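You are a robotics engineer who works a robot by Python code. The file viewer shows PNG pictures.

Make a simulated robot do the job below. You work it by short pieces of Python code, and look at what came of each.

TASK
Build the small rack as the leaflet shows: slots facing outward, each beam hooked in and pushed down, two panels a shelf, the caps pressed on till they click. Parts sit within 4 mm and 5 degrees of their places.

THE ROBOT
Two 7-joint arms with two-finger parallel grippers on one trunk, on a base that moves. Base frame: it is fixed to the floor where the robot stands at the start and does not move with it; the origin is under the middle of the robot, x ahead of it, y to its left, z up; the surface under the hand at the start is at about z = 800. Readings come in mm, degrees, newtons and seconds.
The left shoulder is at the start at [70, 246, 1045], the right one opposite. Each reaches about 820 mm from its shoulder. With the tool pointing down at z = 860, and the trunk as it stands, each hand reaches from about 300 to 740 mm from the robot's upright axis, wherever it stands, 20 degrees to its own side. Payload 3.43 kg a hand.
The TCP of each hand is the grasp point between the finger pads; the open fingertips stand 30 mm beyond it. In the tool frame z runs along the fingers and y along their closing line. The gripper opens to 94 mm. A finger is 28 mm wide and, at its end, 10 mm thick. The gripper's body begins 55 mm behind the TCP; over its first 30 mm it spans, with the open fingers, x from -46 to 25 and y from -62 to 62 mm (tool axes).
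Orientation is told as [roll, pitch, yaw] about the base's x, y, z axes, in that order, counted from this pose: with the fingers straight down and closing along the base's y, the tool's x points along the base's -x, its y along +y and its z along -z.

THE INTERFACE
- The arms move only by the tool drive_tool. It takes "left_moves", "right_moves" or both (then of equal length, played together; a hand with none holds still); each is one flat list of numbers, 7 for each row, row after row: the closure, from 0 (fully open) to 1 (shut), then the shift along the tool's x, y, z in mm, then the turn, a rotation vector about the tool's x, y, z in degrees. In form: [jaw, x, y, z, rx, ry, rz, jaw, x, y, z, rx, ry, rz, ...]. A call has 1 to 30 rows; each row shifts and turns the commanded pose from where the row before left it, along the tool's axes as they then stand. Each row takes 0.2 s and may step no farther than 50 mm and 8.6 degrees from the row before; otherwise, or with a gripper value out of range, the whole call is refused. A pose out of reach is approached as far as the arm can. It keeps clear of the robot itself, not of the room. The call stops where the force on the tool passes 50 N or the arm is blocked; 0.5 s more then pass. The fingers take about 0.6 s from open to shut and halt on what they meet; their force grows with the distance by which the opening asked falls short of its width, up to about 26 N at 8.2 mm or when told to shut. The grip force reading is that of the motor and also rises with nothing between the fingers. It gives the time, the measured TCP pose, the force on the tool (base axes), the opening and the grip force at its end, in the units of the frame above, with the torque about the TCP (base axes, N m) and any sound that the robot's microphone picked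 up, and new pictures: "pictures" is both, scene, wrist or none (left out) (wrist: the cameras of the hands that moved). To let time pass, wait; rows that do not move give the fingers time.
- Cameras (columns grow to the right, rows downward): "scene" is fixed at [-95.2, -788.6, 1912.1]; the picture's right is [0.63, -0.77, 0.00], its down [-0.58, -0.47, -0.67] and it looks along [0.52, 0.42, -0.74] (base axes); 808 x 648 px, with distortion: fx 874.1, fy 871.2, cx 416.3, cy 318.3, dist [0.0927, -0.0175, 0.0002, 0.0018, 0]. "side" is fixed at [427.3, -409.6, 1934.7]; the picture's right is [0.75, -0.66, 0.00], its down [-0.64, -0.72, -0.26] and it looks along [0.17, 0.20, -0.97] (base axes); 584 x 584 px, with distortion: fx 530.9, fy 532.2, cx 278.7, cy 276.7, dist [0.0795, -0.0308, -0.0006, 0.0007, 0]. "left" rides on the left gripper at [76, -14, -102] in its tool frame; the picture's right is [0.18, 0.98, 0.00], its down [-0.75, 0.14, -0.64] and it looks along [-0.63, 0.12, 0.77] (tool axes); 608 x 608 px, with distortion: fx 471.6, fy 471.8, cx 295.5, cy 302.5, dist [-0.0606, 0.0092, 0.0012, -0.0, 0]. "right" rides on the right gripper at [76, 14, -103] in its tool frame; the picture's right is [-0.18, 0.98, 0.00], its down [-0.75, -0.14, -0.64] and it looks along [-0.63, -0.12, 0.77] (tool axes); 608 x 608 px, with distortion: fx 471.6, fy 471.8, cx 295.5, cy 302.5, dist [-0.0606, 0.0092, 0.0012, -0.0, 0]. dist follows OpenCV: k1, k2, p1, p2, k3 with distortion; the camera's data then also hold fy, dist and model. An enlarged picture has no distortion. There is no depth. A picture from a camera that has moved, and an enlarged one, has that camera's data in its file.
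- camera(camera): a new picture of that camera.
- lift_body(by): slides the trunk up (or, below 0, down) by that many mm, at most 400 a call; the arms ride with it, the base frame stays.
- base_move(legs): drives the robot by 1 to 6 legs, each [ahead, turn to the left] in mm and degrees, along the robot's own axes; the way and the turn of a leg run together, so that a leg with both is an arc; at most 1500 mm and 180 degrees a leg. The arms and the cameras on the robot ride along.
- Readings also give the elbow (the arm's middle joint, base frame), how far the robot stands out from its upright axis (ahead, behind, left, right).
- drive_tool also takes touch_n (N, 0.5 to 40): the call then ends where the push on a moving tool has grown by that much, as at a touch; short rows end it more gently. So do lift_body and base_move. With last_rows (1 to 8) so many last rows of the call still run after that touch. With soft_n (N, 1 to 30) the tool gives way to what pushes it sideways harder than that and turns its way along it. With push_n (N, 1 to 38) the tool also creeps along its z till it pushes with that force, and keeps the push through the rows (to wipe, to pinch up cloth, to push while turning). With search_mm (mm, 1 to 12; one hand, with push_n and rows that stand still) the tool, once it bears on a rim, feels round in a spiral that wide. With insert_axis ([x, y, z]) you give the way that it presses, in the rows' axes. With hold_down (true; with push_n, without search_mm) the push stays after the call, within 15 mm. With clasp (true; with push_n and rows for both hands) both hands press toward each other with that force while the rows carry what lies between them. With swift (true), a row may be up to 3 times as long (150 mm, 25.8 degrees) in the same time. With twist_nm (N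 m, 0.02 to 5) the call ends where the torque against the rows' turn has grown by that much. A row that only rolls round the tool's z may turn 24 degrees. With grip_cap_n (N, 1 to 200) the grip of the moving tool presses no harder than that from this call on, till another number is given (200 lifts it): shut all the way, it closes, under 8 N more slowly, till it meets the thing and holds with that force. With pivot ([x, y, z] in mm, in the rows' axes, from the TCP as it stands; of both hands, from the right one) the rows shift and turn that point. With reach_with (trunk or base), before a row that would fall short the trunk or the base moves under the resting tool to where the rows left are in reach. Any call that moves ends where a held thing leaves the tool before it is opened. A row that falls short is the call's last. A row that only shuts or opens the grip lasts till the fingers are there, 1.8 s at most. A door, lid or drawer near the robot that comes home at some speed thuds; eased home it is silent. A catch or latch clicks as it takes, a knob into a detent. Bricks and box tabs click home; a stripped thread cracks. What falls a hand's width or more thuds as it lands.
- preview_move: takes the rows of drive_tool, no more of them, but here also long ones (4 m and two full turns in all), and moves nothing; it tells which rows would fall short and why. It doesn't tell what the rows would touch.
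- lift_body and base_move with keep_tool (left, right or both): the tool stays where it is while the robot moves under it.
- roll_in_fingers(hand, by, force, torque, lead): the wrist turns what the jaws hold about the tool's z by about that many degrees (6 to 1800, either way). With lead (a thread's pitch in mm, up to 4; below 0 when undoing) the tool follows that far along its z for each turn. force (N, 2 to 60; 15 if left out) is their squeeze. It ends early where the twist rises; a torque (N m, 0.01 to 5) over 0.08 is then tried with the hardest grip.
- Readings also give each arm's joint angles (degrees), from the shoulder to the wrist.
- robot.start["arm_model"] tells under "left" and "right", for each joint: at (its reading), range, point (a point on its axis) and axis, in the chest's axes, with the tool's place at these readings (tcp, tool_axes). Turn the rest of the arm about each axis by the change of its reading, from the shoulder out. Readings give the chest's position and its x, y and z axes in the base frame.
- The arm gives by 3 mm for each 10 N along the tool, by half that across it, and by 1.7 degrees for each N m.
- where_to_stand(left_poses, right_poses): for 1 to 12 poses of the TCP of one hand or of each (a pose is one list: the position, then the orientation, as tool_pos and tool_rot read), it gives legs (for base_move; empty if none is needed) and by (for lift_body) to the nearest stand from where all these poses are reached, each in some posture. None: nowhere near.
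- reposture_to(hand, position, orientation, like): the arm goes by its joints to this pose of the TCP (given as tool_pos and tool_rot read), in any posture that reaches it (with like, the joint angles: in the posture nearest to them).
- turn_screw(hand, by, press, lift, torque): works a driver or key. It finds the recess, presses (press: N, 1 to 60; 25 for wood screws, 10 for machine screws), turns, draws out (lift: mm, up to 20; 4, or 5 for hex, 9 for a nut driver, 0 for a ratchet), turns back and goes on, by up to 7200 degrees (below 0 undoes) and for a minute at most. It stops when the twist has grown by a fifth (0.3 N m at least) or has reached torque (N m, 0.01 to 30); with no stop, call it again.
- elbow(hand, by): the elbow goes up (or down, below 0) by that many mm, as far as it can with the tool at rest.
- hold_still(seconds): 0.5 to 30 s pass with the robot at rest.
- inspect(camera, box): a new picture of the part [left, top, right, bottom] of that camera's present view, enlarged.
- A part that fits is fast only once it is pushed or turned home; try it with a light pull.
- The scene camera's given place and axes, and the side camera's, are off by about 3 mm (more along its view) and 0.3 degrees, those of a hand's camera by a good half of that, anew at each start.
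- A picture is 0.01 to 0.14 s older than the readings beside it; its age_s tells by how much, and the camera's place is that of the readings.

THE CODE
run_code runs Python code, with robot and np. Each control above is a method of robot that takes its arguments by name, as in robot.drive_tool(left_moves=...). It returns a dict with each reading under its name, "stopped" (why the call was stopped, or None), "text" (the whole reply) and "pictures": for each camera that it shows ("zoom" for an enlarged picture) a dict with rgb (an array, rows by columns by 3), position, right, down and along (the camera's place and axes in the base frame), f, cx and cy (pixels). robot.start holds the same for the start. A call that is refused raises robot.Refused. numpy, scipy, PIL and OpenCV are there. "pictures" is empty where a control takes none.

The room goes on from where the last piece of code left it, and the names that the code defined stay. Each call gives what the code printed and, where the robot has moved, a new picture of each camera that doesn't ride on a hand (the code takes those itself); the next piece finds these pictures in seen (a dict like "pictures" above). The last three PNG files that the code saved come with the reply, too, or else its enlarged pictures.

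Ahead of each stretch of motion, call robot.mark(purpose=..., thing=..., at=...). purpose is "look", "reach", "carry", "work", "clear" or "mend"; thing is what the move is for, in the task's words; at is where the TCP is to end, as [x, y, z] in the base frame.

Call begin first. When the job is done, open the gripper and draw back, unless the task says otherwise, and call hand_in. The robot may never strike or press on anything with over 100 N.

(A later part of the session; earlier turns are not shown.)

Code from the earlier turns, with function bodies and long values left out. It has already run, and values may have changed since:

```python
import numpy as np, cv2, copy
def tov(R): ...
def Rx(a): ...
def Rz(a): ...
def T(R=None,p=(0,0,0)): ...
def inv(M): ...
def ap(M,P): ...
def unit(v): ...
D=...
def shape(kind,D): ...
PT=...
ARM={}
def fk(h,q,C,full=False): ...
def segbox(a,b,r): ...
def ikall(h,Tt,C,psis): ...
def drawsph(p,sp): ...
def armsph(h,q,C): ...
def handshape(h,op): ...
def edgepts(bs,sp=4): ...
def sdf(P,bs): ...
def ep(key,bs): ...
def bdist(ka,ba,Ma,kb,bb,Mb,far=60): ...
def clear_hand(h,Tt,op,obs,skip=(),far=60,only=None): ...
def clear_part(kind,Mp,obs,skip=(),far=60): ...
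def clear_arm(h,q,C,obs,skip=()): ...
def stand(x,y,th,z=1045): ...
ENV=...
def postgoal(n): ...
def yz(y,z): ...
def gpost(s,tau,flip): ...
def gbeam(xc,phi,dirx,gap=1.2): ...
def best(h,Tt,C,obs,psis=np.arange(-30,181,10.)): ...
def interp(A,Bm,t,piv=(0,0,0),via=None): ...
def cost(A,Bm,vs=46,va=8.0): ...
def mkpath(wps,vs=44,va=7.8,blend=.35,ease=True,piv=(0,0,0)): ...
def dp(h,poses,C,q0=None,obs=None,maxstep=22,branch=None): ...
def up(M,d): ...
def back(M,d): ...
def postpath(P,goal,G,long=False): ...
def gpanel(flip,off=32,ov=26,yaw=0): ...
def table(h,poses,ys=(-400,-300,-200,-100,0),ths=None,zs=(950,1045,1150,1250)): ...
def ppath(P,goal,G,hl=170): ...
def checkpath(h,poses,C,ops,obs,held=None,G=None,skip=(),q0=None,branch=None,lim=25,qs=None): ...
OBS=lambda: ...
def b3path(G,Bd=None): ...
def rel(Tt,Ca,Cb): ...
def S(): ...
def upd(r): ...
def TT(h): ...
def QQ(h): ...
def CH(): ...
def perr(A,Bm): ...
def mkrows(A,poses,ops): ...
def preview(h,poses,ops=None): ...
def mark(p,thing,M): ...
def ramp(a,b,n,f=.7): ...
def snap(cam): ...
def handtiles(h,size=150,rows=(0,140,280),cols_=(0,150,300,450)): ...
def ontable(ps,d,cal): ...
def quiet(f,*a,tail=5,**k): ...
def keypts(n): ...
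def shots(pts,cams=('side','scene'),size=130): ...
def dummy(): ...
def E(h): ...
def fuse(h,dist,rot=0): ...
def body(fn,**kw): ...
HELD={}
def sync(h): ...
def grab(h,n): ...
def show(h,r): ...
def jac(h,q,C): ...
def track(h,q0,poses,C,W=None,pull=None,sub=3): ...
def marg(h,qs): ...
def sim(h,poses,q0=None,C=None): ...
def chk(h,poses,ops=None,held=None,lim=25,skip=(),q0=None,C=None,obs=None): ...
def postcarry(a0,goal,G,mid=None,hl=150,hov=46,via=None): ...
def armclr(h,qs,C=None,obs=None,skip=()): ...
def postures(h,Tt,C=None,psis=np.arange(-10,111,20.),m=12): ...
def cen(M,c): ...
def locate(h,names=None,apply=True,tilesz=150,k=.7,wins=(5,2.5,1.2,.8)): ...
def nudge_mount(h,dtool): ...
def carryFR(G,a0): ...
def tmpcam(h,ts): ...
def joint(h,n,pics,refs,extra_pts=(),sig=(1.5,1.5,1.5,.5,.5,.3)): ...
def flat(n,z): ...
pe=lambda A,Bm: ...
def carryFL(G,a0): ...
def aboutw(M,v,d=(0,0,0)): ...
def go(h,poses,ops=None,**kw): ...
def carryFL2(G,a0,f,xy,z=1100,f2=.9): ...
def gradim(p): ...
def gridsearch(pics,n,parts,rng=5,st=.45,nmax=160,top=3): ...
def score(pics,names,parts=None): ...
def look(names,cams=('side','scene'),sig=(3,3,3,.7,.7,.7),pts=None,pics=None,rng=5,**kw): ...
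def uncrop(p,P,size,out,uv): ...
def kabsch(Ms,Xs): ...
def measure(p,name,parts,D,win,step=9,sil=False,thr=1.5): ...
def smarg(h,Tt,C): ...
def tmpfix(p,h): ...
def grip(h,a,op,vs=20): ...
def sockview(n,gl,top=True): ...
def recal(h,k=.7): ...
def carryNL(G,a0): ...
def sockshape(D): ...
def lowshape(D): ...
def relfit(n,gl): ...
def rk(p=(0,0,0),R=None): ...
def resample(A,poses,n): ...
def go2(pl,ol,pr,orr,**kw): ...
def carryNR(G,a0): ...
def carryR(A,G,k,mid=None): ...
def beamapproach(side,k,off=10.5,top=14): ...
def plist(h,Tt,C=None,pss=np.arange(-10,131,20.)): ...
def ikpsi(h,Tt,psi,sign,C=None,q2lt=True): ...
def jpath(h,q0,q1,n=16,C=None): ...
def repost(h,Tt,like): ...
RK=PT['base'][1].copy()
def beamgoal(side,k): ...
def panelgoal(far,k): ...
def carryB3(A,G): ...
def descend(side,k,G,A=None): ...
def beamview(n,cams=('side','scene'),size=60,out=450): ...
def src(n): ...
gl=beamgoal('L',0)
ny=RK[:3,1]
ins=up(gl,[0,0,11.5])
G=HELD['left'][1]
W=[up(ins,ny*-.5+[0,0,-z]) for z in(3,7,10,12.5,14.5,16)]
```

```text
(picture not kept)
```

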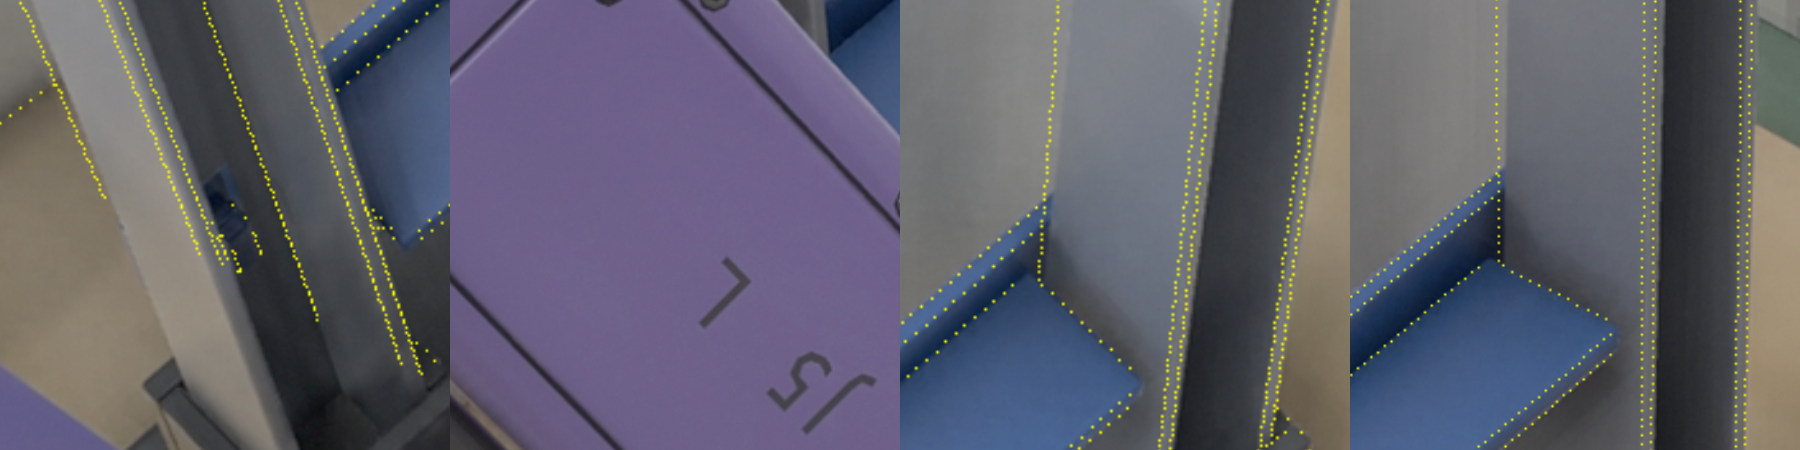

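```python
A=E('left');nx=RK[:3,0]
W=[up(A,ny*1.0-nx*.8+[0,0,-z]) for z in(1.5,3.5,5.5)]
r=go('left',W,0,touch_n=17)
look(['B3'],sig=(2,2,3,1.5,.7,.7),rng=4)
print(pe(PT['B3'][1],gl))
look(['P3','P4'],sig=(.5,.5,0,1,1,1),rng=4)
for n,k in(('P3','FL'),('P4','NL')):print(n,pe(PT[n][1],postgoal(k)))
```

```text
t 134.4 left stop: None pos [684.9 -58.  900.2] F [ 1.9  3.8 13.5] M [0.18 0.14 0.02] op 3.4 grip 25.9 q [  78.  -14.   27.   58. -106. -117.  -87.] psi 37
   err [ 0.6 -1.   5.4] [-0.16 -0.12 -0.  ]
B3 moved [ 0.61 -1.02  5.45] [-0.23  0.05  0.02] sd  [0.18 0.23 0.37 0.72 0.16 0.1 ]  scene:782/0.09 side:679/0.14 alts [(50.7, 0.0), (50.7, 0.1), (50.6, 0.2), (50.5, 0.2), (50.5, 0.2), (32.8, 7.3)]
[ 0.92 -0.61  0.19] [0.46 0.12 0.05]
P3 moved [-0.2   0.29  0.  ] [0.68 0.07 0.37] sd  [0.37 0.33 0.07 0.08 0.4 ]  scene:833/0.15 side:565/0.14 alts [(48.7, 0.0), (35.3, 0.5)]
P4 moved [-0.25  0.08  0.  ] [0.72 0.   0.2 ] sd  [0.26 0.46 0.09 0.06 0.39]  scene:411/0.23 side:784/0.20 alts [(45.8, 0.0), (35.1, 0.3)]
P3 [-0.14  0.21  0.32] [0.68 0.06 1.2 ]
P4 [-0.23  0.09  0.65] [0.72 0.01 0.93]
at 134 s; pictures: scene, side, z.png
```

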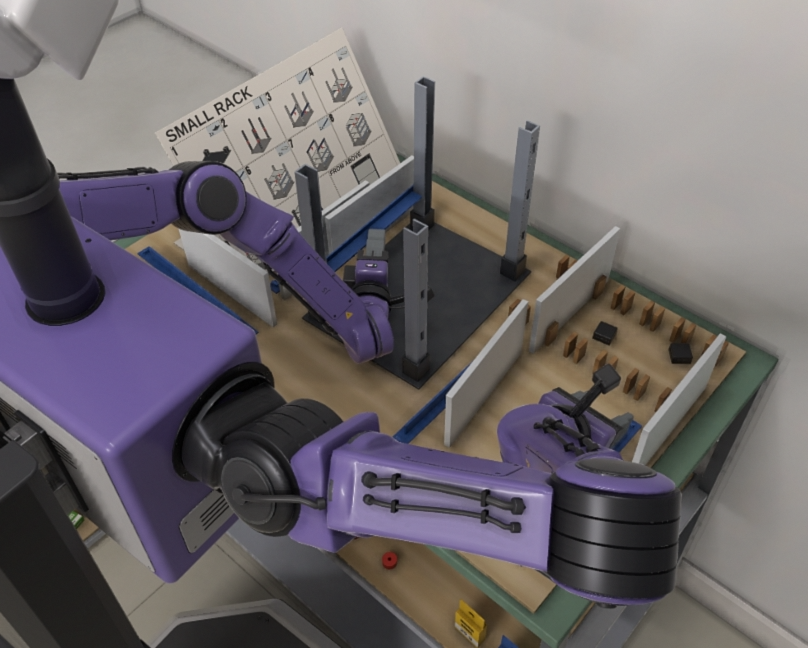

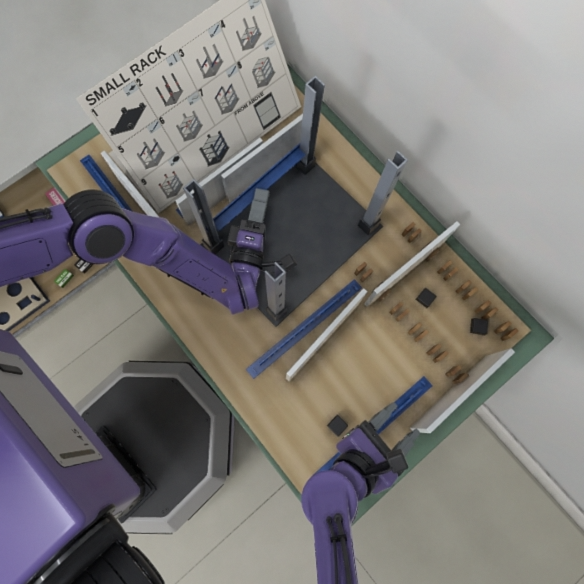

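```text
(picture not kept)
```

```python
def about(M,c,R): return T(None,c)@T(R)@T(None,-np.array(c,float))@M
A=up(E('left'),[0,0,5.3])
Wc=ap(A,[0,0,-190])
GP1=gpanel(1,off=32,ov=21);a1=PT['A1'][1]@GP1
print(np.round(a1,2))
w1=about(A,Wc,Rz(-9));w2=up(about(A,Wc,Rz(-30)),[-40,25,15])
w3=T(interp(w2,a1,.3)[:3,:3],[505,-90,985]);w4=T(interp(w2,a1,.8)[:3,:3],[490,60,1015]);w5=up(a1,60)
ps=[A,A]+mkpath([A,w1,w2,w3,w4,w5],ease=([.35,.7],[.6,.3]))
qs=chk('left',ps,30,held=False,lim=35)
for P,q in zip(ps,qs):print(np.round(P[:3,3]),np.round(q))
preview('left',ps,30)
# B5
G5=gbeam(5,56,-1,gap=8);a5=PT['B5'][1]@G5;print(np.round(a5,2),np.round(E('right'),2))
print(clear_hand('right',a5,46,OBS())[:5])
print(clear_hand('right',beamgoal('R',0)@G5,4,{**OBS()},skip=['B5'])[:5],clear_hand('right',beamapproach('R',0)[0]@G5@T()  ,4,OBS())[:3])
```

```text
[[ -0.   -1.    0.  505.9]
 [ -1.    0.    0.  152.4]
 [  0.    0.   -1.  945.1]
 [  0.    0.    0.    1. ]]
rows 20 margin (3.3, 'q4@13') maxstep 33 min|q6| 17
  hand-P1 -9.5@5; hand-P4 4.0@10; hand-B3 7.3@0; arm-P1 11.9@2; arm-base 17.1@2; hand-base 26.6@0; hand-A1 28.0@13; hand-leaf 28.2@19; arm-table 31.5@0; hand-table 32.4@0; arm-P4 33.8@0
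  q first [  78.5  -13.6   26.8   58.  -105.7 -116.9  -87.3] last [ 141.4  -14.5  -21.2  116.1 -149.5   43.8 -149.4] psi [37, 36, 31, 27, 31, 33, 32, 25, -13, -23]
[684. -57. 900.] [  79.  -14.   27.   58. -106. -117.  -87.]
[684. -57. 900.] [  79.  -14.   27.   58. -106. -117.  -87.]
[689. -65. 900.] [  79.  -14.   26.   58. -108. -114.  -88.]
[696. -79. 901.] [  80.  -15.   24.   59. -113. -110.  -89.]
[694. -95. 905.] [  83.  -15.   22.   65. -118. -107.  -87.]
[ 685. -110.  911.] [  87.  -15.   21.   72. -123. -106.  -84.]
[ 655. -116.  925.] [  95.  -14.   22.   87. -126. -106.  -81.]
[ 615. -111.  941.] [ 103.  -12.   25.  101. -123. -107.  -80.]
[ 576. -103.  957.] [ 109.   -9.   29.  114. -121. -106.  -81.]
[540. -90. 972.] [ 116.   -5.   31.  124. -120. -101.  -84.]
[516. -72. 984.] [ 122.    1.   32.  133. -121.  -92.  -90.]
[503. -51. 992.] [ 129.    8.   31.  138. -124.  -80.  -99.]
[499. -27. 998.] [ 135.   14.   28.  140. -126.  -66. -110.]
[ 496.   -2. 1003.] [ 142.   19.   23.  141. -124.  -52. -125.]
[ 494.   23. 1008.] [ 148.   19.   17.  140. -117.  -36. -141.]
[ 492.   49. 1012.] [ 154.   10.    8.  137. -101.  -17. -165.]
[ 494.   81. 1012.] [ 154.  -12.   -5.  131. -129.   17. -148.]
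[ 500.  118. 1009.] [ 148.  -15.  -14.  124. -140.   32. -149.]
[ 504.  141. 1006.] [ 144.  -15.  -19.  119. -146.   40. -149.]
[ 506.  152. 1005.] [ 141.  -14.  -21.  116. -150.   44. -149.]
preview: every row is in reach
[[   0.6   -0.     0.8  537.5]
 [  -0.    -1.    -0.  -549.1]
 [   0.8    0.    -0.6  850.8]
 [   0.     0.     0.     1. ]] [[   0.6   -0.     0.8  567.7]
 [  -0.    -1.    -0.  -549.3]
 [   0.8    0.    -0.6  979.5]
 [   0.     0.     0.     1. ]]
[(10.1, 'table'), (12.1, 'B5'), (12.7, 'C1'), (26.5, 'C2'), (49.9, 'A6')]
[(4.0, 'B3'), (23.3, 'P1'), (30.7, 'base'), (31.1, 'P4'), (41.2, 'table')] [(16.1, 'P1'), (51.3, 'P4'), (65.2, 'P2')]
at 134 s; pictures: scene, side
```

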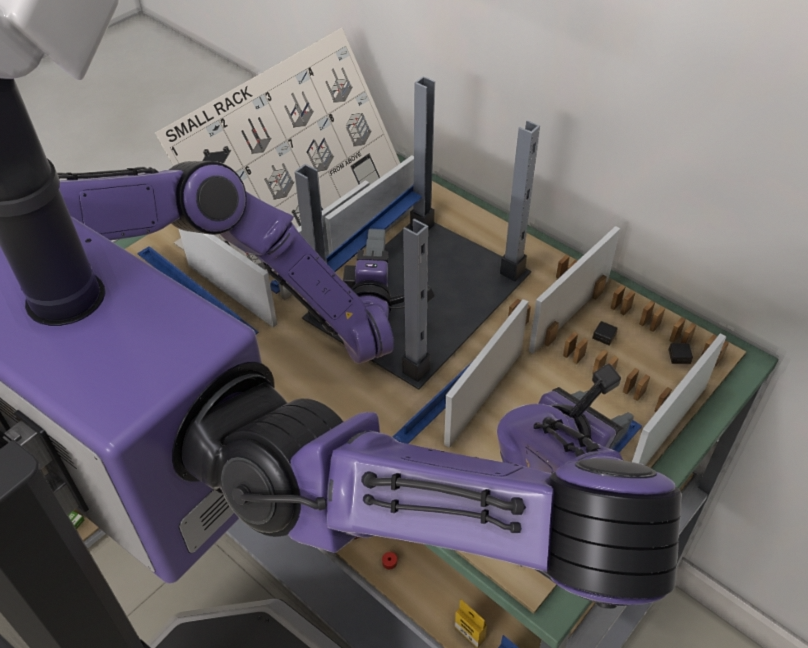

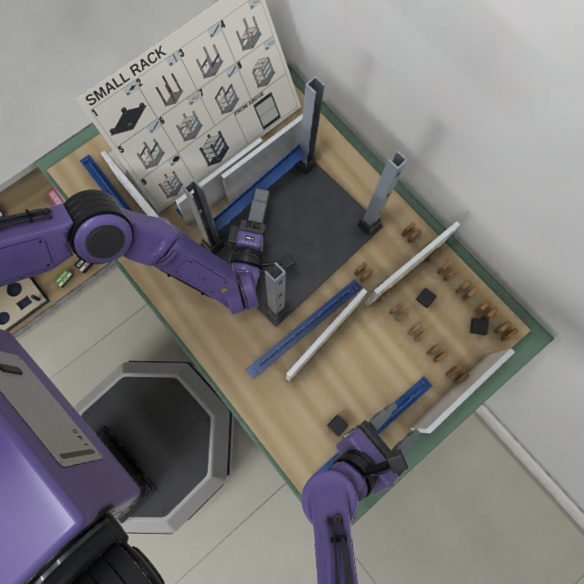

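```python
code=r'''
GO=np.array([200.,-800,780]);GS=4.;GN=np.array([205,325,175]);FAR=80.
_FC={}
def _addf(F,kind,M):
    for lo,hi,k in shape(kind,D):
        if k!='box':continue
        c=ap(M,[[x,y,z] for x in(lo[0],hi[0]) for y in(lo[1],hi[1]) for z in(lo[2],hi[2])])
        a=np.clip(np.floor((c.min(0)-FAR-GO)/GS),0,GN).astype(int);b=np.clip(np.ceil((c.max(0)+FAR-GO)/GS)+1,0,GN).astype(int)
        if (b<=a).any():continue
        X=[(GO[i]+GS*np.arange(a[i],b[i])-M[i,3]).astype(np.float32) for i in range(3)];s=0;m=None
        for j in range(3):
            l=X[0][:,None,None]*np.float32(M[0,j])+X[1][None,:,None]*np.float32(M[1,j])+X[2][None,None,:]*np.float32(M[2,j])
            q=np.maximum(np.float32(lo[j])-l,l-np.float32(hi[j]));s=s+np.maximum(q,0)**2;m=q if m is None else np.maximum(m,q)
        sl=tuple(slice(a[i],b[i]) for i in range(3));F[sl]=np.minimum(F[sl],np.sqrt(s)+np.minimum(m,0))
def field(parts=None,skip=(),arms=()):
    parts=PT if parts is None else parts
    if 'env' not in _FC:
        F=np.full(GN,FAR,np.float32)
        for n,(k,M) in ENV.items():_addf(F,k,M)
        _FC['env']=F
    F=_FC['env'].copy()
    for n,(k,M) in parts.items():
        if n not in skip:_addf(F,k,M)
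    for h,q,C,op in arms:
        Tt,Ms,axs,pts=fk(h,q,C,True);_addf(F,(lambda D:handshape(h,op)),Tt)
        for k,M in(segbox(pts[1],pts[3],60),segbox(pts[3],pts[5],50),segbox(pts[5],ap(Tt,[0,0,-150]),48)):_addf(F,k,M)
    return F
def flook(F,P):
    u=np.clip((P-GO)/GS,0,GN-1.001);i=u.astype(int);f=u-i;x,y,z=i.T;fx,fy,fz=f.T
    c=[[[F[x+a,y+b,z+c_] for c_ in(0,1)] for b in(0,1)] for a in(0,1)];c=np.array(c)
    cz=c[:,:,0]*(1-fz)+c[:,:,1]*fz;dz=c[:,:,1]-c[:,:,0];cy=cz[:,0]*(1-fy)+cz[:,1]*fy;dy=cz[:,1]-cz[:,0];dzy=dz[:,0]*(1-fy)+dz[:,1]*fy
    return cy[0]*(1-fx)+cy[1]*fx,np.stack([cy[1]-cy[0],dy[0]*(1-fx)+dy[1]*fx,dzy[0]*(1-fx)+dzy[1]*fx],1)/GS
def surfpts(bs,se=9,sf=20):
    o=[edgepts(bs,se)]
    for lo,hi,k in bs:
        if k!='box':continue
        for ax in range(3):
            a,b=(ax+1)%3,(ax+2)%3;na=int((hi-lo)[a]/sf);nb=int((hi-lo)[b]/sf)
            if na<1 or nb<1:continue
            for s in(0,1):
                u=np.zeros((na*nb,3));u[:,ax]=s;g=np.meshgrid((np.arange(na)+.5)/na,(np.arange(nb)+.5)/nb);u[:,a]=g[0].ravel();u[:,b]=g[1].ravel();o.append(lo+u*(hi-lo))
    P=np.vstack(o);_,i=np.unique(np.round(P/5),axis=0,return_index=True);return P[i]
def toolpts(h,op,kind=None,G=None):
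    bs=handshape(h,op);g=[surfpts(bs[:4]),surfpts(bs[4:7]),surfpts(bs[7:])]
    if kind:
        P=ap(inv(G),surfpts(shape(kind,D)));ax=np.linalg.svd(P-P.mean(0),full_matrices=False)[2][0];s=(P-P.mean(0))@ax;g+=[P[s<0],P[s>=0]]
    return g
ARMJ=np.array([3,3,3,3,3,3,4,4,4,4,4,4,4,4,7])
def plan(h,qinit,segs,C=None,fix0=True,iters=60,wn=1.2,lim=15,d0=34,verbose=True,q6min=28,wq=1.):
    """qinit: (N+1,7). segs: dicts n, goal, F, g(tool point groups), free, start (optional)"""
    C=CH() if C is None else C;Q=np.array(qinit,float);N=len(Q)-1;a=ARM[h];con={};sg=[];k=0;A=segs[0].get('start',fk(h,Q[0],C));dd=[];Ci=inv(C)
    if not fix0:con[0]=A
    for s in segs:
        for j in range(1,s['n']+1):
            sg.append(s)
            if not s.get('free',True) or j==s['n']:con[k+j]=interp(A,s['goal'],j/s['n'])
        k+=s['n'];A=s['goal']
    assert k==N
    s6=np.sign(Q[:,5]);use6=q6min if s6[0]==s6[-1] else 0;s6=s6[0]
    def ev(Q,jac_=True):
        R=[];Jr=[];Ts=[];Js=[];ns=[];info=[]
        def add(r,*blocks):
            r=np.atleast_1d(r);R.append(r)
            if jac_:
                J=np.zeros((len(r),(N+1)*7))
                for i,b in blocks:J[:,7*i:7*i+7]+=b
                Jr.append(J)
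        for i,q in enumerate(Q):
            Tt,Ms,axs,pts=fk(h,q,C,True);Jv=np.cross(axs,Tt[:3,3]-pts).T*np.pi/180;Jw=axs.T;Ts.append(Tt);Js.append(np.vstack([Jv/46,Jw/8]))
            n=np.linalg.svd(Js[-1])[2][-1];ns.append(n)
            if i in con: add(np.r_[(Tt[:3,3]-con[i][:3,3])/46,tov(Tt[:3,:3]@con[i][:3,:3].T)/8]*120,(i,Js[-1]*120))
            v=np.maximum(0,lim-(q-a['lo']))-np.maximum(0,lim-(a['hi']-q));add(v*.22,(i,-np.diag(v!=0)*.22))
            if use6 and q[5]*s6<use6:add((use6-q[5]*s6)*.2,(i,-np.eye(7)[5:6]*s6*.2))
            if i==0:continue
            s=sg[i-1];dm=99;dd0=s.get('d0',d0)
            if i not in con:
                for P in s['g']:
                    P=ap(Tt,P);d,g=flook(s['F'],P);dm=min(dm,d.min());w=np.argsort(d)[:5];w=w[d[w]<dd0]
                    if len(w):
                        Jp=np.einsum('pk,pjk->pj',g[w],np.cross(axs[None],P[w][:,None]-pts[None]))*np.pi/180;e=(dd0-d[w])/dd0
                        add(3.2*e*e+.5*e,(i,-Jp*((6.4*e+.5)/dd0)[:,None]))
                    pc=ap(Ci,P);dc=np.maximum(pc[:,0]-215,np.abs(pc[:,1])-330);w=dc.argmin()
                    if dc[w]<0 and dc[w]==pc[w,0]-215: add(-dc[w]*.05,(i,-.05*(np.cross(axs,P[w]-pts)@C[:3,0])[None]*np.pi/180))
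            sp=armsph(h,q,C);d,g=flook(s['F'],sp[:,:3]);far=d>FAR-1;d=d-sp[:,3];d[far]=50;da=d.min();w=np.where(d<20)[0]
            if len(w):
                Jp=np.einsum('pk,pjk->pj',g[w],np.cross(axs[None],sp[w][:,None,:3]-pts[None]))*np.pi/180*(np.arange(7)[None]<ARMJ[w][:,None]);e=(20-d[w])/20
                add(2.5*e*e+.4*e,(i,-Jp*((5*e+.4)/20)[:,None]))
            ec=ap(Ci,pts[3]);sy=1 if h=='left' else -1;v=min(215-ec[1]*sy,240-ec[0])
            if v>0:
                gd=C[:3,1]*sy if 215-ec[1]*sy<240-ec[0] else C[:3,0];add(v*.03,(i,-.03*(np.cross(axs,pts[3]-pts)@gd*(np.arange(7)<3))[None]*np.pi/180))
            info.append((dm,da))
        dl=[np.r_[(Ts[i+1][:3,3]-Ts[i][:3,3])/46,tov(Ts[i+1][:3,:3]@Ts[i][:3,:3].T)/8] for i in range(N)]
        for i in range(N):
            add(dl[i]*.8,(i,-Js[i]*.8),(i+1,Js[i+1]*.8));dq=Q[i+1]-Q[i];add(dq/16*wq,(i,-np.eye(7)/16*wq),(i+1,np.eye(7)/16*wq))
            n=unit(ns[i]+ns[i+1]*np.sign(ns[i]@ns[i+1]));add(n@dq/3*wn,(i,-n[None]/3*wn),(i+1,n[None]/3*wn))
            if i and not sg[i-1].get('stop') or (i and sg[i] is sg[i-1]): add((dl[i]-dl[i-1])*1.5,(i-1,Js[i-1]*1.5),(i,-Js[i]*3.),(i+1,Js[i+1]*1.5))
        return np.concatenate(R),(np.vstack(Jr) if jac_ else None),Ts,info,ns
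    lam=.01;r,J,Ts,info,ns=ev(Q);c=r@r;i0=7 if fix0 else 0;fails=0
    for it in range(iters):
        Jf=J[:,i0:];dx=-np.linalg.solve(Jf.T@Jf+lam*np.eye(Jf.shape[1]),Jf.T@r);dx*=min(1,14/np.abs(dx).max());Qn=Q.copy();Qn.ravel()[i0:]+=dx
        for i in con:
            for _ in range(2):
                Tt,Ms,axs,pts=fk(h,Qn[i],C,True);Jc=np.vstack([np.cross(axs,Tt[:3,3]-pts).T*np.pi/180/46,axs.T/8]);e=np.r_[(Tt[:3,3]-con[i][:3,3])/46,tov(Tt[:3,:3]@con[i][:3,:3].T)/8]
                Qn[i]-=np.clip(Jc.T@np.linalg.solve(Jc@Jc.T+1e-5*np.eye(6),e),-8,8)
        rn,Jn,Tn,inn,nn=ev(Qn);cn=rn@rn
        if cn<c:
            done=c-cn<2e-4*c and lam<.02;Q,r,J,Ts,info,ns,c=Qn,rn,Jn,Tn,inn,nn,cn;lam=max(lam/3,1e-4)
            if done:break
        else:
            lam*=5
            if lam>300:break
    for i in con:Ts[i]=con[i]
    null=sum(abs(ns[i]@(Q[i+1]-Q[i])) for i in range(N))
    if verbose:print('plan cost %.0f it %d'%(c,it),'clr %.0f arm %.0f'%tuple(np.min(info,0)),'marg',marg(h,Q),'null %.0f'%null,'len %.1f'%sum(cost(Ts[i],Ts[i+1]) for i in range(N)),'q',np.round(Q[0]),np.round(Q[-1]))
    return dict(Q=Q,T=Ts,c=c,info=info)
def iks(h,Tt,C=None,pss=np.arange(-10,121,10.)):
    C=CH() if C is None else C;r=ikall(h,Tt,C,pss)
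    if r is None:return []
    Q,mg,El=r;el=ap(inv(C),El);o=[]
    for k in range(4):
        m=np.minimum(mg[:,k],25)-np.abs(pss-45)*.05-60*((np.abs(el[:,1])<200)&(el[:,0]<220))-60*((El[:,2]<980)&(El[:,0]>320));j=m.argmax()
        if m[j]>-4 and Q[j,k,1]<120:o.append(Q[j,k])
    return o
def nearq(h,Tt,q,C=None,sign=None):
    C=CH() if C is None else C;r=ikall(h,Tt,C,np.arange(-20,131,5.))
    if r is None:return None
    Q=r[0].reshape(-1,7);mg=r[1].ravel();c=np.linalg.norm(Q-q,axis=1)+6*np.maximum(0,14-mg)+1000*(np.sign(Q[:,5])!=(sign or np.sign(q[5])));return Q[c.argmin()]
def seedq(h,q0,segs,C=None):
    Q=[np.array(q0,float)]
    for s in segs:
        W=list(s.get('via',[]))+[s['goal']];qs=[Q[-1]]
        for w in W:qs.append(nearq(h,w,qs[-1],C,s.get('sign')))
        if 'q' in s:qs[-1]=s['q']
        qs=np.array(qs);L=np.cumsum([0]+list(np.linalg.norm(np.diff(qs,axis=0),axis=1)+1e-6));t=np.arange(1,s['n']+1)/s['n']*L[-1]
        Q+=list(np.stack([np.interp(t,L,qs[:,j]) for j in range(7)],1))
    return np.array(Q)
def rows(Ts,vs=44,va=7.6,ease=([.35,.7],[.6,.3])): return mkpath(list(Ts),vs=vs,va=va,blend=.3,ease=ease)
'''
open('lib9.py','w').write(code);exec(code)
import time
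t=time.time();F=field(skip=['B3']);print(time.time()-t)
print({n:(np.round(M[:3,3]),[ (lo.round(),hi.round()) for lo,hi,k in shape(k_,D)][:2]) for n,(k_,M) in ENV.items()})
for flip in(1,-1):
    GP=gpanel(flip,off=32,ov=21);a1=PT['A1'][1]@GP
    print(flip,'A1',[q.round() for q in iks('left',a1)])
    for far in(1,0):print('   goal',far,[q.round() for q in iks('left',panelgoal(far,0)@T(Rx(180))@GP)])
for flip in(1,-1):
    GP=gpanel(flip,off=32,ov=21);a4=PT['A4'][1]@GP
    print(flip,'A4',np.round(a4[:3,0],1),[q.round() for q in iks('right',a4)])
    for far in(1,0):print('   goal',far,np.round((panelgoal(far,0)@GP)[:3,0],1),[q.round() for q in iks('right',panelgoal(far,0)@GP)])
```

```text
0.9964015483856201
{'table': (array([ 384., -123.,    0.]), [(array([   0., -479.,  800.]), array([575., 479., 812.])), (array([ -12., -522.,  760.]), array([608., 515., 800.]))]), 'wall': (array([ 384., -123.,    0.]), [(array([  612., -1500.,     0.]), array([ 700., 1500., 2500.]))]), 'bench': (array([ 384., -123.,    0.]), [(array([-900.,  515.,  760.]), array([ 700., 1200.,  802.]))]), 'leaf': (array([520., 111., 814.]), [(array([0., 0., 0.]), array([421.,   3., 306.]))]), 'foot': (array([520., 110., 812.]), [(array([0., 0., 0.]), array([421., 190.,   2.]))]), 'hold': (array([ 384., -123.,    0.]), [(array([ 373., -159.,  812.]), array([ 399., -151.,  851.])), (array([ 374., -179.,  812.]), array([ 400., -171.,  851.]))]), 'gus': (array([520., 110., 812.]), [(array([80.,  0.,  0.]), array([ 84., 176.,  30.])), (array([80., 16., 30.]), array([ 84., 172.,  60.]))])}
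1 A1 [array([ -65.,  113., -137.,  113.,   68.,   76.,  -73.]), array([ -65.,  113., -137.,  113.,  -69.,  -76.,  150.]), array([136.,  43.,  11., 113.,  99.,  49., -70.]), array([136.,  43.,  11., 113., -55., -49., 135.])]
   goal 1 [array([ 82.,   4.,  38.,  77., -38.,  97.,  25.]), array([  39.,   20.,  103.,   77.,  144.,  -70., -141.])]
   goal 0 [array([ 81.,   8.,  37., 100., -58., 128.,   5.]), array([  86.,    1.,   31.,  100., -137., -130.,  -75.])]
-1 A1 [array([132.,  37.,  19., 116.,  98.,  48., 122.]), array([132.,  37.,  19., 116., -57., -48., -33.])]
   goal 1 [array([  80.,   -6.,   37.,   68.,  -30.,   96., -156.]), array([ 43.,  10.,  97.,  68., 149., -75.,  41.])]
   goal 0 [array([  89.,  -16.,   27.,   92.,  -30.,  126., -160.]), array([  80.,   -3.,   39.,   92., -138., -127.,   96.])]
1 A4 [1.  0.1 0. ] [array([122.,  25.,  30., 103., 104.,  52.,  33.]), array([ 122.,   25.,   30.,  103.,  -48.,  -52., -120.])]
   goal 1 [-0.  1.  0.] [array([ 71.,   2.,  53.,  68., -44.,  94.,  14.]), array([  80.,   -6.,   37.,   68., -152.,  -96.,  -99.])]
   goal 0 [-0.  1.  0.] [array([ 75.,   2.,  45.,  92., -57., 126.,  -1.]), array([  80.,   -4.,   39.,   92., -138., -128.,  -84.])]
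-1 A4 [-1.  -0.1  0. ] [array([ 110.,   26.,   43.,   86.,   97.,   65., -158.]), array([115.,  21.,  34.,  86., -39., -59.,  52.])]
   goal 1 [ 0. -1.  0.] [array([  72.,  -13.,   44.,   54.,  -30.,   91., -162.]), array([ 46.,  -3.,  94.,  54., 151., -77.,  44.])]
   goal 0 [ 0. -1.  0.] [array([ 43.,   6.,  82.,  81., -80., 104., 164.]), array([  73.,   -9.,   46.,   81., -143., -124.,   86.])]
at 134 s; pictures: none, as the robot has not moved
```

```python
def pgoal(n,far,k,GP,camside):
    for R in(np.eye(3),Rx(180)):
        g=panelgoal(far,k)@T(R)
        if (g@GP)[1,0]*camside>0:return g
def panelplan(h,n,flip,far,k,camside,sign,parts,C=None,ov=21,off=32,lift=45,hov=45,nk=20,via=None,**kw):
    GP=gpanel(flip,off=off,ov=ov);a=parts[n][1]@GP;g=pgoal(n,far,k,GP,camside)@GP;F=field(parts,skip=[n]);gp=toolpts(h,10,'panel',GP)
    c=[q for q in iks(h,a,C) if np.sign(q[5])==sign and q[1]<100]
    if not c:print('no ik');return
    top=up(g,1150-g[2,3])
    segs=[dict(n=2,goal=up(a,lift),F=F,g=gp,free=False),dict(n=nk,goal=up(g,hov),F=F,g=gp,via=via or [T(interp(a,g,.5)[:3,:3],[(a[0,3]+g[0,3])/2,a[1,3]*.7+g[1,3]*.3,1230]),up(top,30)]),dict(n=2,goal=g,F=F,g=gp,free=False)]
    segs[0]['start']=a
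    p=plan(h,seedq(h,c[0],segs,C),segs,C,fix0=False,**kw);p.update(GP=GP,a=a,g=g);return p
P2_=dict(PT);P2_['B3']=('beam',beamgoal('L',0));P2_['B5']=('beam',beamgoal('R',0))
RES={}
t=time.time()
for flip in(1,-1):
  for far in(1,0):
    for sign in(-1,1):
        print('A1',flip,far,sign,end=' ');RES['A1',flip,far,sign]=panelplan('left','A1',flip,far,0,-flip,sign,P2_)
for flip,cs in((1,1),(1,-1),(-1,1),(-1,-1)):
  for far in(1,0):
    for sign in(-1,1):
        print('A4',flip,cs,far,sign,end=' ');RES['A4',flip,cs,far,sign]=panelplan('right','A4',flip,far,0,cs,sign,P2_)
print(time.time()-t)
```

```text
A1 1 1 -1 Traceback (most recent call last):
  File "code126", line 19, in <module>
    print('A1',flip,far,sign,end=' ');RES['A1',flip,far,sign]=panelplan('left','A1',flip,far,0,-flip,sign,P2_)
                                                              ~~~~~~~~~^^^^^^^^^^^^^^^^^^^^^^^^^^^^^^^^^^^^^^^
  File "code126", line 12, in panelplan
    p=plan(h,seedq(h,c[0],segs,C),segs,C,fix0=False,**kw);p.update(GP=GP,a=a,g=g);return p
TypeError: The numpy boolean negative, the `-` operator, is not supported, use the `~` operator or the logical_not function instead.
at 134 s; pictures: none, as the robot has not moved
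```

```python
code=code.replace("-np.diag(v!=0)*.22","-np.diag((v!=0)*.22)");open('lib9.py','w').write(code);_f=_FC;exec(code);_FC=_f
t=time.time()
for flip in(1,-1):
  for far in(1,0):
    for sign in(-1,1):
        print('A1',flip,far,sign,end=' ');RES['A1',flip,far,sign]=panelplan('left','A1',flip,far,0,-flip,sign,P2_)
print(time.time()-t)
```

```text
A1 1 1 -1 plan cost 219 it 27 clr 2 arm 7 marg (11.0, 'q2@24') null 22 len 46.8 q [124.  62.  31. 113. -67. -69. 147.] [  90.  -12.   17.   77. -139.  -96.  -80.]
A1 1 1 1 plan cost 76 it 33 clr 14 arm 13 marg (14.2, 'q2@24') null 12 len 19.6 q [116.  67.  42. 113.  69.  76. -73.] [ 89.  -9.  21.  77. -21.  97.  38.]
A1 1 0 -1 plan cost 126 it 48 clr 22 arm 25 marg (12.9, 'q2@24') null 8 len 45.7 q [106.  70.  54. 113. -70. -81. 151.] [  91.  -10.   22.  100. -124. -129.  -64.]
A1 1 0 1 plan cost 36 it 59 clr 23 arm 50 marg (23.5, 'q4@4') null 3 len 18.4 q [ 82.  73.  81. 113.  54.  90. -79.] [ 78.  11.  41. 100. -61. 127.   3.]
A1 -1 1 -1 plan cost 109 it 27 clr 12 arm 11 marg (13.9, 'q2@24') null 10 len 20.0 q [100.  63.  61. 116. -71. -82. -17.] [  82.   -9.   33.   68. -148.  -96.   84.]
A1 -1 1 1 plan cost 152 it 42 clr 8 arm 15 marg (-4.0, 'q7@24') null 5 len 23.2 q [ 41.  61. 127. 116.  30. 113.  96.] [ 23.   2. 128.  68. -92.  55. 176.]
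A1 -1 0 -1 plan cost 26 it 28 clr 26 arm 50 marg (14.8, 'q4@6') null 1 len 16.6 q [ 90.  65.  72. 116. -73. -88. -16.] [  74.    3.   46.   92. -149. -126.   87.]
A1 -1 0 1 plan cost 39 it 49 clr 23 arm 50 marg (7.3, 'q7@24') null 4 len 18.1 q [ 37.  59. 132. 116.  27. 116.  94.] [ 37.  19.  89.  92. -84.  97. 165.]
27.061169862747192
at 134 s; pictures: none, as the robot has not moved
```

```python
t=time.time()
for flip,cs in((1,1),(1,-1),(-1,1),(-1,-1)):
  for far in(1,0):
    for sign in(-1,1):
        if sign<0 and far==0: continue
        print('A4',flip,cs,far,sign,end=' ');RES['A4',flip,cs,far,sign]=panelplan('right','A4',flip,far,0,cs,sign,P2_,iters=35)
print(time.time()-t)
```

```text
A4 1 1 1 -1 plan cost 167 it 19 clr 3 arm 7 marg (11.8, 'q2@24') null 6 len 21.8 q [ 115.   34.   41.  103.  -57.  -63. -112.] [  83.  -11.   30.   68. -145.  -95.  -93.]
A4 1 1 1 1 plan cost 84 it 34 clr 7 arm 15 marg (11.1, 'q2@24') null 18 len 18.7 q [ 94.  45.  68. 103.  64.  84.  29.] [ 83. -12.  29.  68. -21.  95.  30.]
A4 1 1 0 1 plan cost 21 it 34 clr 27 arm 50 marg (23.3, 'q3@0') null 2 len 18.1 q [ 48.  42. 124. 103.  19. 122.   4.] [ 72.   5.  48.  92. -60. 125.  -3.]
A4 1 -1 1 -1 plan cost 241 it 19 clr 1 arm 9 marg (7.4, 'q2@24') null 28 len 22.8 q [ 116.   33.   39.  103.  -56.  -61. -113.] [  74.  -16.   39.   54. -151.  -91.   75.]
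A4 1 -1 1 1 plan cost 131 it 34 clr 12 arm 13 marg (-6.0, 'q7@24') null 9 len 21.8 q [ 77.  48.  88. 103.  49.  97.  23.] [ 31.  -7. 120.  54. -92.  62. 178.]
A4 1 -1 0 1 plan cost 40 it 34 clr 23 arm 50 marg (9.0, 'q7@24') null 2 len 20.6 q [ 58.  46. 111. 103.  31. 113.  12.] [ 37.   7.  89.  81. -84.  98. 163.]
A4 -1 1 1 -1 plan cost 162 it 24 clr 6 arm 12 marg (12.1, 'q2@24') null 8 len 35.0 q [ 92.  37.  70.  86. -62. -84.  69.] [  83.  -11.   30.   68. -145.  -96.  -94.]
A4 -1 1 1 1 plan cost 72 it 19 clr 13 arm 13 marg (11.9, 'q7@2') null 6 len 23.4 q [  99.   34.   60.   86.   79.   77. -158.] [ 82. -10.  32.  68. -25.  96.  27.]
A4 -1 1 0 1 plan cost 43 it 23 clr 22 arm 50 marg (11.6, 'q7@2') null 6 len 20.6 q [  97.   35.   62.   86.   76.   79. -158.] [ 83.  -8.  34.  92. -42. 128.  10.]
A4 -1 -1 1 -1 plan cost 91 it 17 clr 12 arm 13 marg (7.2, 'q2@24') null 6 len 23.1 q [ 97.  35.  63.  86. -59. -80.  67.] [  74.  -16.   39.   54. -151.  -91.   75.]
A4 -1 -1 1 1 plan cost 107 it 34 clr 8 arm 12 marg (7.7, 'q2@24') null 13 len 23.7 q [  92.   36.   69.   86.   69.   84. -160.] [  74.  -15.   40.   54.  -26.   91. -160.]
A4 -1 -1 0 1 plan cost 69 it 11 clr 28 arm 50 marg (0.7, 'q2@24') null 22 len 18.1 q [  88.   38.   76.   86.   63.   89. -161.] [  84.  -22.   31.   81.  -26.  122. -164.]
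27.90420913696289
at 134 s; pictures: none, as the robot has not moved
```

```python
def carrysegs(h,n,GP,far,k,camside,parts,lift=40,sh=16,nk=16):
    a=parts[n][1]@GP;gp_=pgoal(n,far,k,GP,camside);g=gp_@GP;F=field(parts,skip=[n]);gp=toolpts(h,10,'panel',GP);nx=RK[:3,0]*(-1 if far else 1)
    top=up(g,nx*sh*1.3+[0,0,1140-g[2,3]]);pre=up(g,nx*sh+[0,0,24])
    return [dict(n=2,start=a,goal=up(a,lift),F=F,g=gp,free=False),dict(n=nk,goal=top,F=F,g=gp,via=[T(interp(a,g,.5)[:3,:3],[a[0,3]*.7+g[0,3]*.3,a[1,3]*.8+g[1,3]*.2,1200]),up(top,60)]),dict(n=max(1,int((top[2,3]-pre[2,3])/45)),goal=pre,F=F,g=gp,free=False)],gp_
PT['B3']=('beam',PT['B3'][1])
A=up(E('left'),[0,0,5.3])
GP1=gpanel(-1,off=32,ov=21);a1=PT['A1'][1]@GP1
F=field(PT);gh=toolpts('left',30)
w1=up(about(A,ap(A,[0,0,-190]),Rz(-4)),[-6,-3,0])
segs=[dict(n=1,goal=w1,F=F,g=gh,free=False),dict(n=26,goal=up(a1,45),F=F,g=gh,via=[T(A[:3,:3],[560,-100,960]),T(A[:3,:3]@Rz(60),[500,-80,1000])],sign=-1),dict(n=2,goal=a1,F=F,g=gh,free=False,stop=True)]
cs,gA1=carrysegs('left','A1',GP1,1,0,1,P2_)
t=time.time();p=plan('left',seedq('left',QQ('left'),segs+cs),segs+cs,iters=80);print(time.time()-t)
for P,q,i in zip(p['T'][1:],p['Q'][1:],p['info']):print(np.round(P[:3,3]),np.round(P[:3,2],1),np.round(P[:3,0],1),np.round(q),np.round(i))
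```

```text
plan cost 323 it 19 clr -1 arm 11 marg (9.4, 'q2@0') null 28 len 47.4 q [  78.  -14.   27.   58. -106. -117.  -87.] [  84.   -4.   39.   77. -150. -101.   82.]
2.7351956367492676
[686. -71. 900.] [0.8 0.5 0. ] [ 0.5 -0.8 -0. ] [  79.  -13.   28.   59. -110. -115.  -88.] [99. 12.]
[707. -83. 902.] [0.9 0.5 0. ] [ 0.5 -0.9 -0.1] [  80.  -14.   27.   58. -118. -106.  -95.] [20. 11.]
[707. -88. 906.] [ 0.9  0.4 -0. ] [ 0.4 -0.9 -0.1] [  81.  -13.   27.   61. -120. -105.  -98.] [21. 15.]
[ 646. -117.  922.] [ 0.9  0.4 -0. ] [ 0.4 -0.9 -0.2] [  86.  -12.   32.   77. -113. -121.  -92.] [-0. 34.]
[ 632. -100.  935.] [ 0.9  0.4 -0. ] [ 0.4 -0.9 -0.2] [  89.   -9.   34.   85. -108. -126.  -91.] [-1. 50.]
[ 579. -107.  946.] [ 0.9  0.4 -0.1] [ 0.4 -0.9 -0.2] [  93.   -9.   36.   97.  -97. -136.  -82.] [24. 50.]
[ 560. -110.  955.] [ 0.9  0.4 -0.1] [ 0.4 -0.9 -0.2] [  96.   -9.   39.  101.  -90. -138.  -78.] [30. 50.]
[ 551. -112.  965.] [ 0.9  0.5 -0.2] [ 0.4 -0.9 -0.2] [  98.   -9.   42.  103.  -85. -139.  -77.] [33. 50.]
[ 543. -114.  973.] [ 0.8  0.5 -0.2] [ 0.5 -0.8 -0.2] [  99.   -8.   44.  104.  -80. -138.  -75.] [34. 50.]
[ 536. -115.  979.] [ 0.8  0.6 -0.3] [ 0.5 -0.8 -0.2] [ 101.   -8.   46.  104.  -75. -138.  -74.] [33. 50.]
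[ 527. -116.  984.] [ 0.7  0.6 -0.3] [ 0.6 -0.8 -0.1] [ 103.   -8.   48.  105.  -71. -136.  -72.] [32. 50.]
[ 518. -115.  988.] [ 0.7  0.6 -0.4] [ 0.7 -0.8 -0.1] [ 104.   -8.   49.  105.  -66. -135.  -70.] [31. 50.]
[ 506. -110.  990.] [ 0.6  0.7 -0.4] [ 0.7 -0.7 -0.1] [ 106.   -8.   50.  106.  -61. -132.  -67.] [28. 50.]
[ 496. -103.  992.] [ 0.5  0.7 -0.5] [ 0.8 -0.6 -0. ] [ 108.   -7.   51.  107.  -57. -130.  -64.] [23. 50.]
[491. -90. 994.] [ 0.4  0.7 -0.6] [ 0.9 -0.5  0. ] [ 109.   -4.   52.  107.  -54. -127.  -61.] [23. 50.]
[488. -77. 996.] [ 0.3  0.7 -0.6] [ 0.9 -0.4  0.1] [ 110.   -0.   53.  107.  -51. -123.  -59.] [22. 50.]
[484. -71. 997.] [ 0.2  0.7 -0.7] [ 1.  -0.2  0.1] [ 111.    3.   53.  107.  -48. -120.  -55.] [39. 50.]
[475. -66. 998.] [ 0.1  0.7 -0.7] [ 1.  -0.1  0.1] [ 112.    6.   54.  108.  -46. -116.  -51.] [55. 50.]
[459. -49. 998.] [ 0.   0.6 -0.8] [1.  0.1 0.2] [ 114.   12.   53.  113.  -46. -111.  -45.] [17. 50.]
[431.   6. 998.] [-0.   0.5 -0.9] [0.9 0.4 0.2] [ 118.   27.   50.  124.  -51. -103.  -39.] [21. 50.]
[431.  33. 998.] [-0.1  0.4 -0.9] [0.8 0.6 0.2] [ 120.   36.   47.  126.  -53. -100.  -36.] [51. 50.]
[443.  49. 999.] [-0.1  0.3 -0.9] [0.7 0.7 0.2] [121.  42.  46. 125. -53. -96. -34.] [42. 50.]
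[ 458.   60. 1001.] [-0.1  0.2 -1. ] [0.5 0.8 0.1] [122.  47.  45. 123. -54. -93. -31.] [36. 50.]
[ 472.   70. 1003.] [-0.1  0.2 -1. ] [0.4 0.9 0.1] [123.  51.  44. 121. -55. -90. -28.] [34. 50.]
[ 486.   78. 1003.] [-0.1  0.1 -1. ] [0.2 1.  0.1] [123.  55.  44. 120. -57. -86. -25.] [34. 50.]
[ 497.   84. 1000.] [-0.  0. -1.] [0.1 1.  0. ] [123.  58.  44. 119. -59. -82. -22.] [33. 50.]
[504.  88. 990.] [-0. -0. -1.] [ 0.  1. -0.] [121.  59.  44. 118. -62. -79. -20.] [99. 50.]
[504.  88. 968.] [ 0.  0. -1.] [0. 1. 0.] [118.  58.  43. 117. -66. -75. -20.] [99. 50.]
[504.  88. 945.] [ 0.  0. -1.] [0. 1. 0.] [115.  57.  43. 116. -69. -72. -21.] [99. 50.]
[504.  88. 965.] [ 0.  0. -1.] [0. 1. 0.] [118.  58.  43. 117. -66. -75. -20.] [99. 50.]
[504.  88. 985.] [ 0.  0. -1.] [0. 1. 0.] [121.  59.  44. 118. -63. -78. -20.] [99. 50.]
[ 491.   79. 1038.] [ 0.1  0.  -1. ] [-0.  1.  0.] [130.  61.  44. 125. -60. -85. -10.] [21. 50.]
[ 532.   86. 1099.] [ 0.3  0.1 -1. ] [-0.   1.   0.1] [136.  60.  47. 124. -63. -88.  -7.] [-0. 50.]
[ 577.   62. 1176.] [ 0.5  0.1 -0.9] [0.  1.  0.1] [139.  55.  53. 119. -65. -85.  -9.] [22. 50.]
[ 598.   36. 1214.] [ 0.6  0.1 -0.8] [0.  1.  0.1] [140.  51.  56. 119. -71. -82.  -7.] [57. 50.]
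[ 610.   15. 1233.] [ 0.7  0.1 -0.7] [0.  1.  0.1] [140.  48.  58. 119. -79. -79.  -1.] [80. 50.]
[ 619.   -5. 1242.] [ 0.8  0.1 -0.6] [-0.   1.   0.1] [140.  45.  58. 120. -86. -78.   5.] [80. 50.]
[ 627.  -24. 1246.] [ 0.8  0.1 -0.6] [-0.   1.   0.1] [138.  42.  59. 120. -93. -78.  12.] [80. 50.]
[ 634.  -43. 1247.] [ 0.9  0.1 -0.5] [-0.   1.   0.1] [137.  38.  59. 120. -99. -79.  19.] [80. 50.]
[ 641.  -62. 1247.] [ 0.9  0.1 -0.4] [-0.1  1.   0.1] [ 135.   34.   59.  119. -105.  -80.   26.] [80. 50.]
[ 648.  -81. 1244.] [ 0.9  0.1 -0.3] [-0.1  1.   0.1] [ 133.   30.   59.  118. -110.  -83.   33.] [80. 50.]
[ 654. -100. 1240.] [ 1.   0.1 -0.3] [-0.1  1.   0.1] [ 131.   26.   59.  116. -115.  -85.   39.] [80. 50.]
[ 661. -118. 1233.] [ 1.   0.1 -0.2] [-0.1  1.   0.1] [ 128.   22.   59.  114. -119.  -88.   45.] [80. 50.]
[ 667. -135. 1224.] [ 1.   0.1 -0.1] [-0.1  1.   0. ] [ 125.   19.   58.  112. -123.  -91.   50.] [78. 50.]
[ 672. -150. 1208.] [ 1.   0.1 -0.1] [-0.1  1.   0. ] [ 122.   15.   57.  109. -128.  -94.   56.] [59. 50.]
[ 677. -161. 1183.] [ 1.  0. -0.] [-0.  1.  0.] [ 118.   12.   55.  107. -132.  -97.   61.] [28. 50.]
[ 681. -166. 1140.] [1. 0. 0.] [-0.  1. -0.] [ 112.    9.   52.  103. -137. -100.   68.] [99. 24.]
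[ 682. -166. 1089.] [1. 0. 0.] [-0.  1. -0.] [ 105.    6.   49.   99. -141. -102.   72.] [99. 22.]
[ 683. -166. 1038.] [1. 0. 0.] [-0.  1. -0.] [  99.    3.   46.   93. -144. -103.   76.] [99. 22.]
[ 685. -165.  987.] [1. 0. 0.] [-0.  1. -0.] [  92.   -0.   43.   86. -147. -103.   79.] [99. 21.]
[ 686. -165.  936.] [1. 0. 0.] [-0.  1. -0.] [  84.   -4.   39.   77. -150. -101.   82.] [99. 20.]
at 134 s; pictures: none, as the robot has not moved
```

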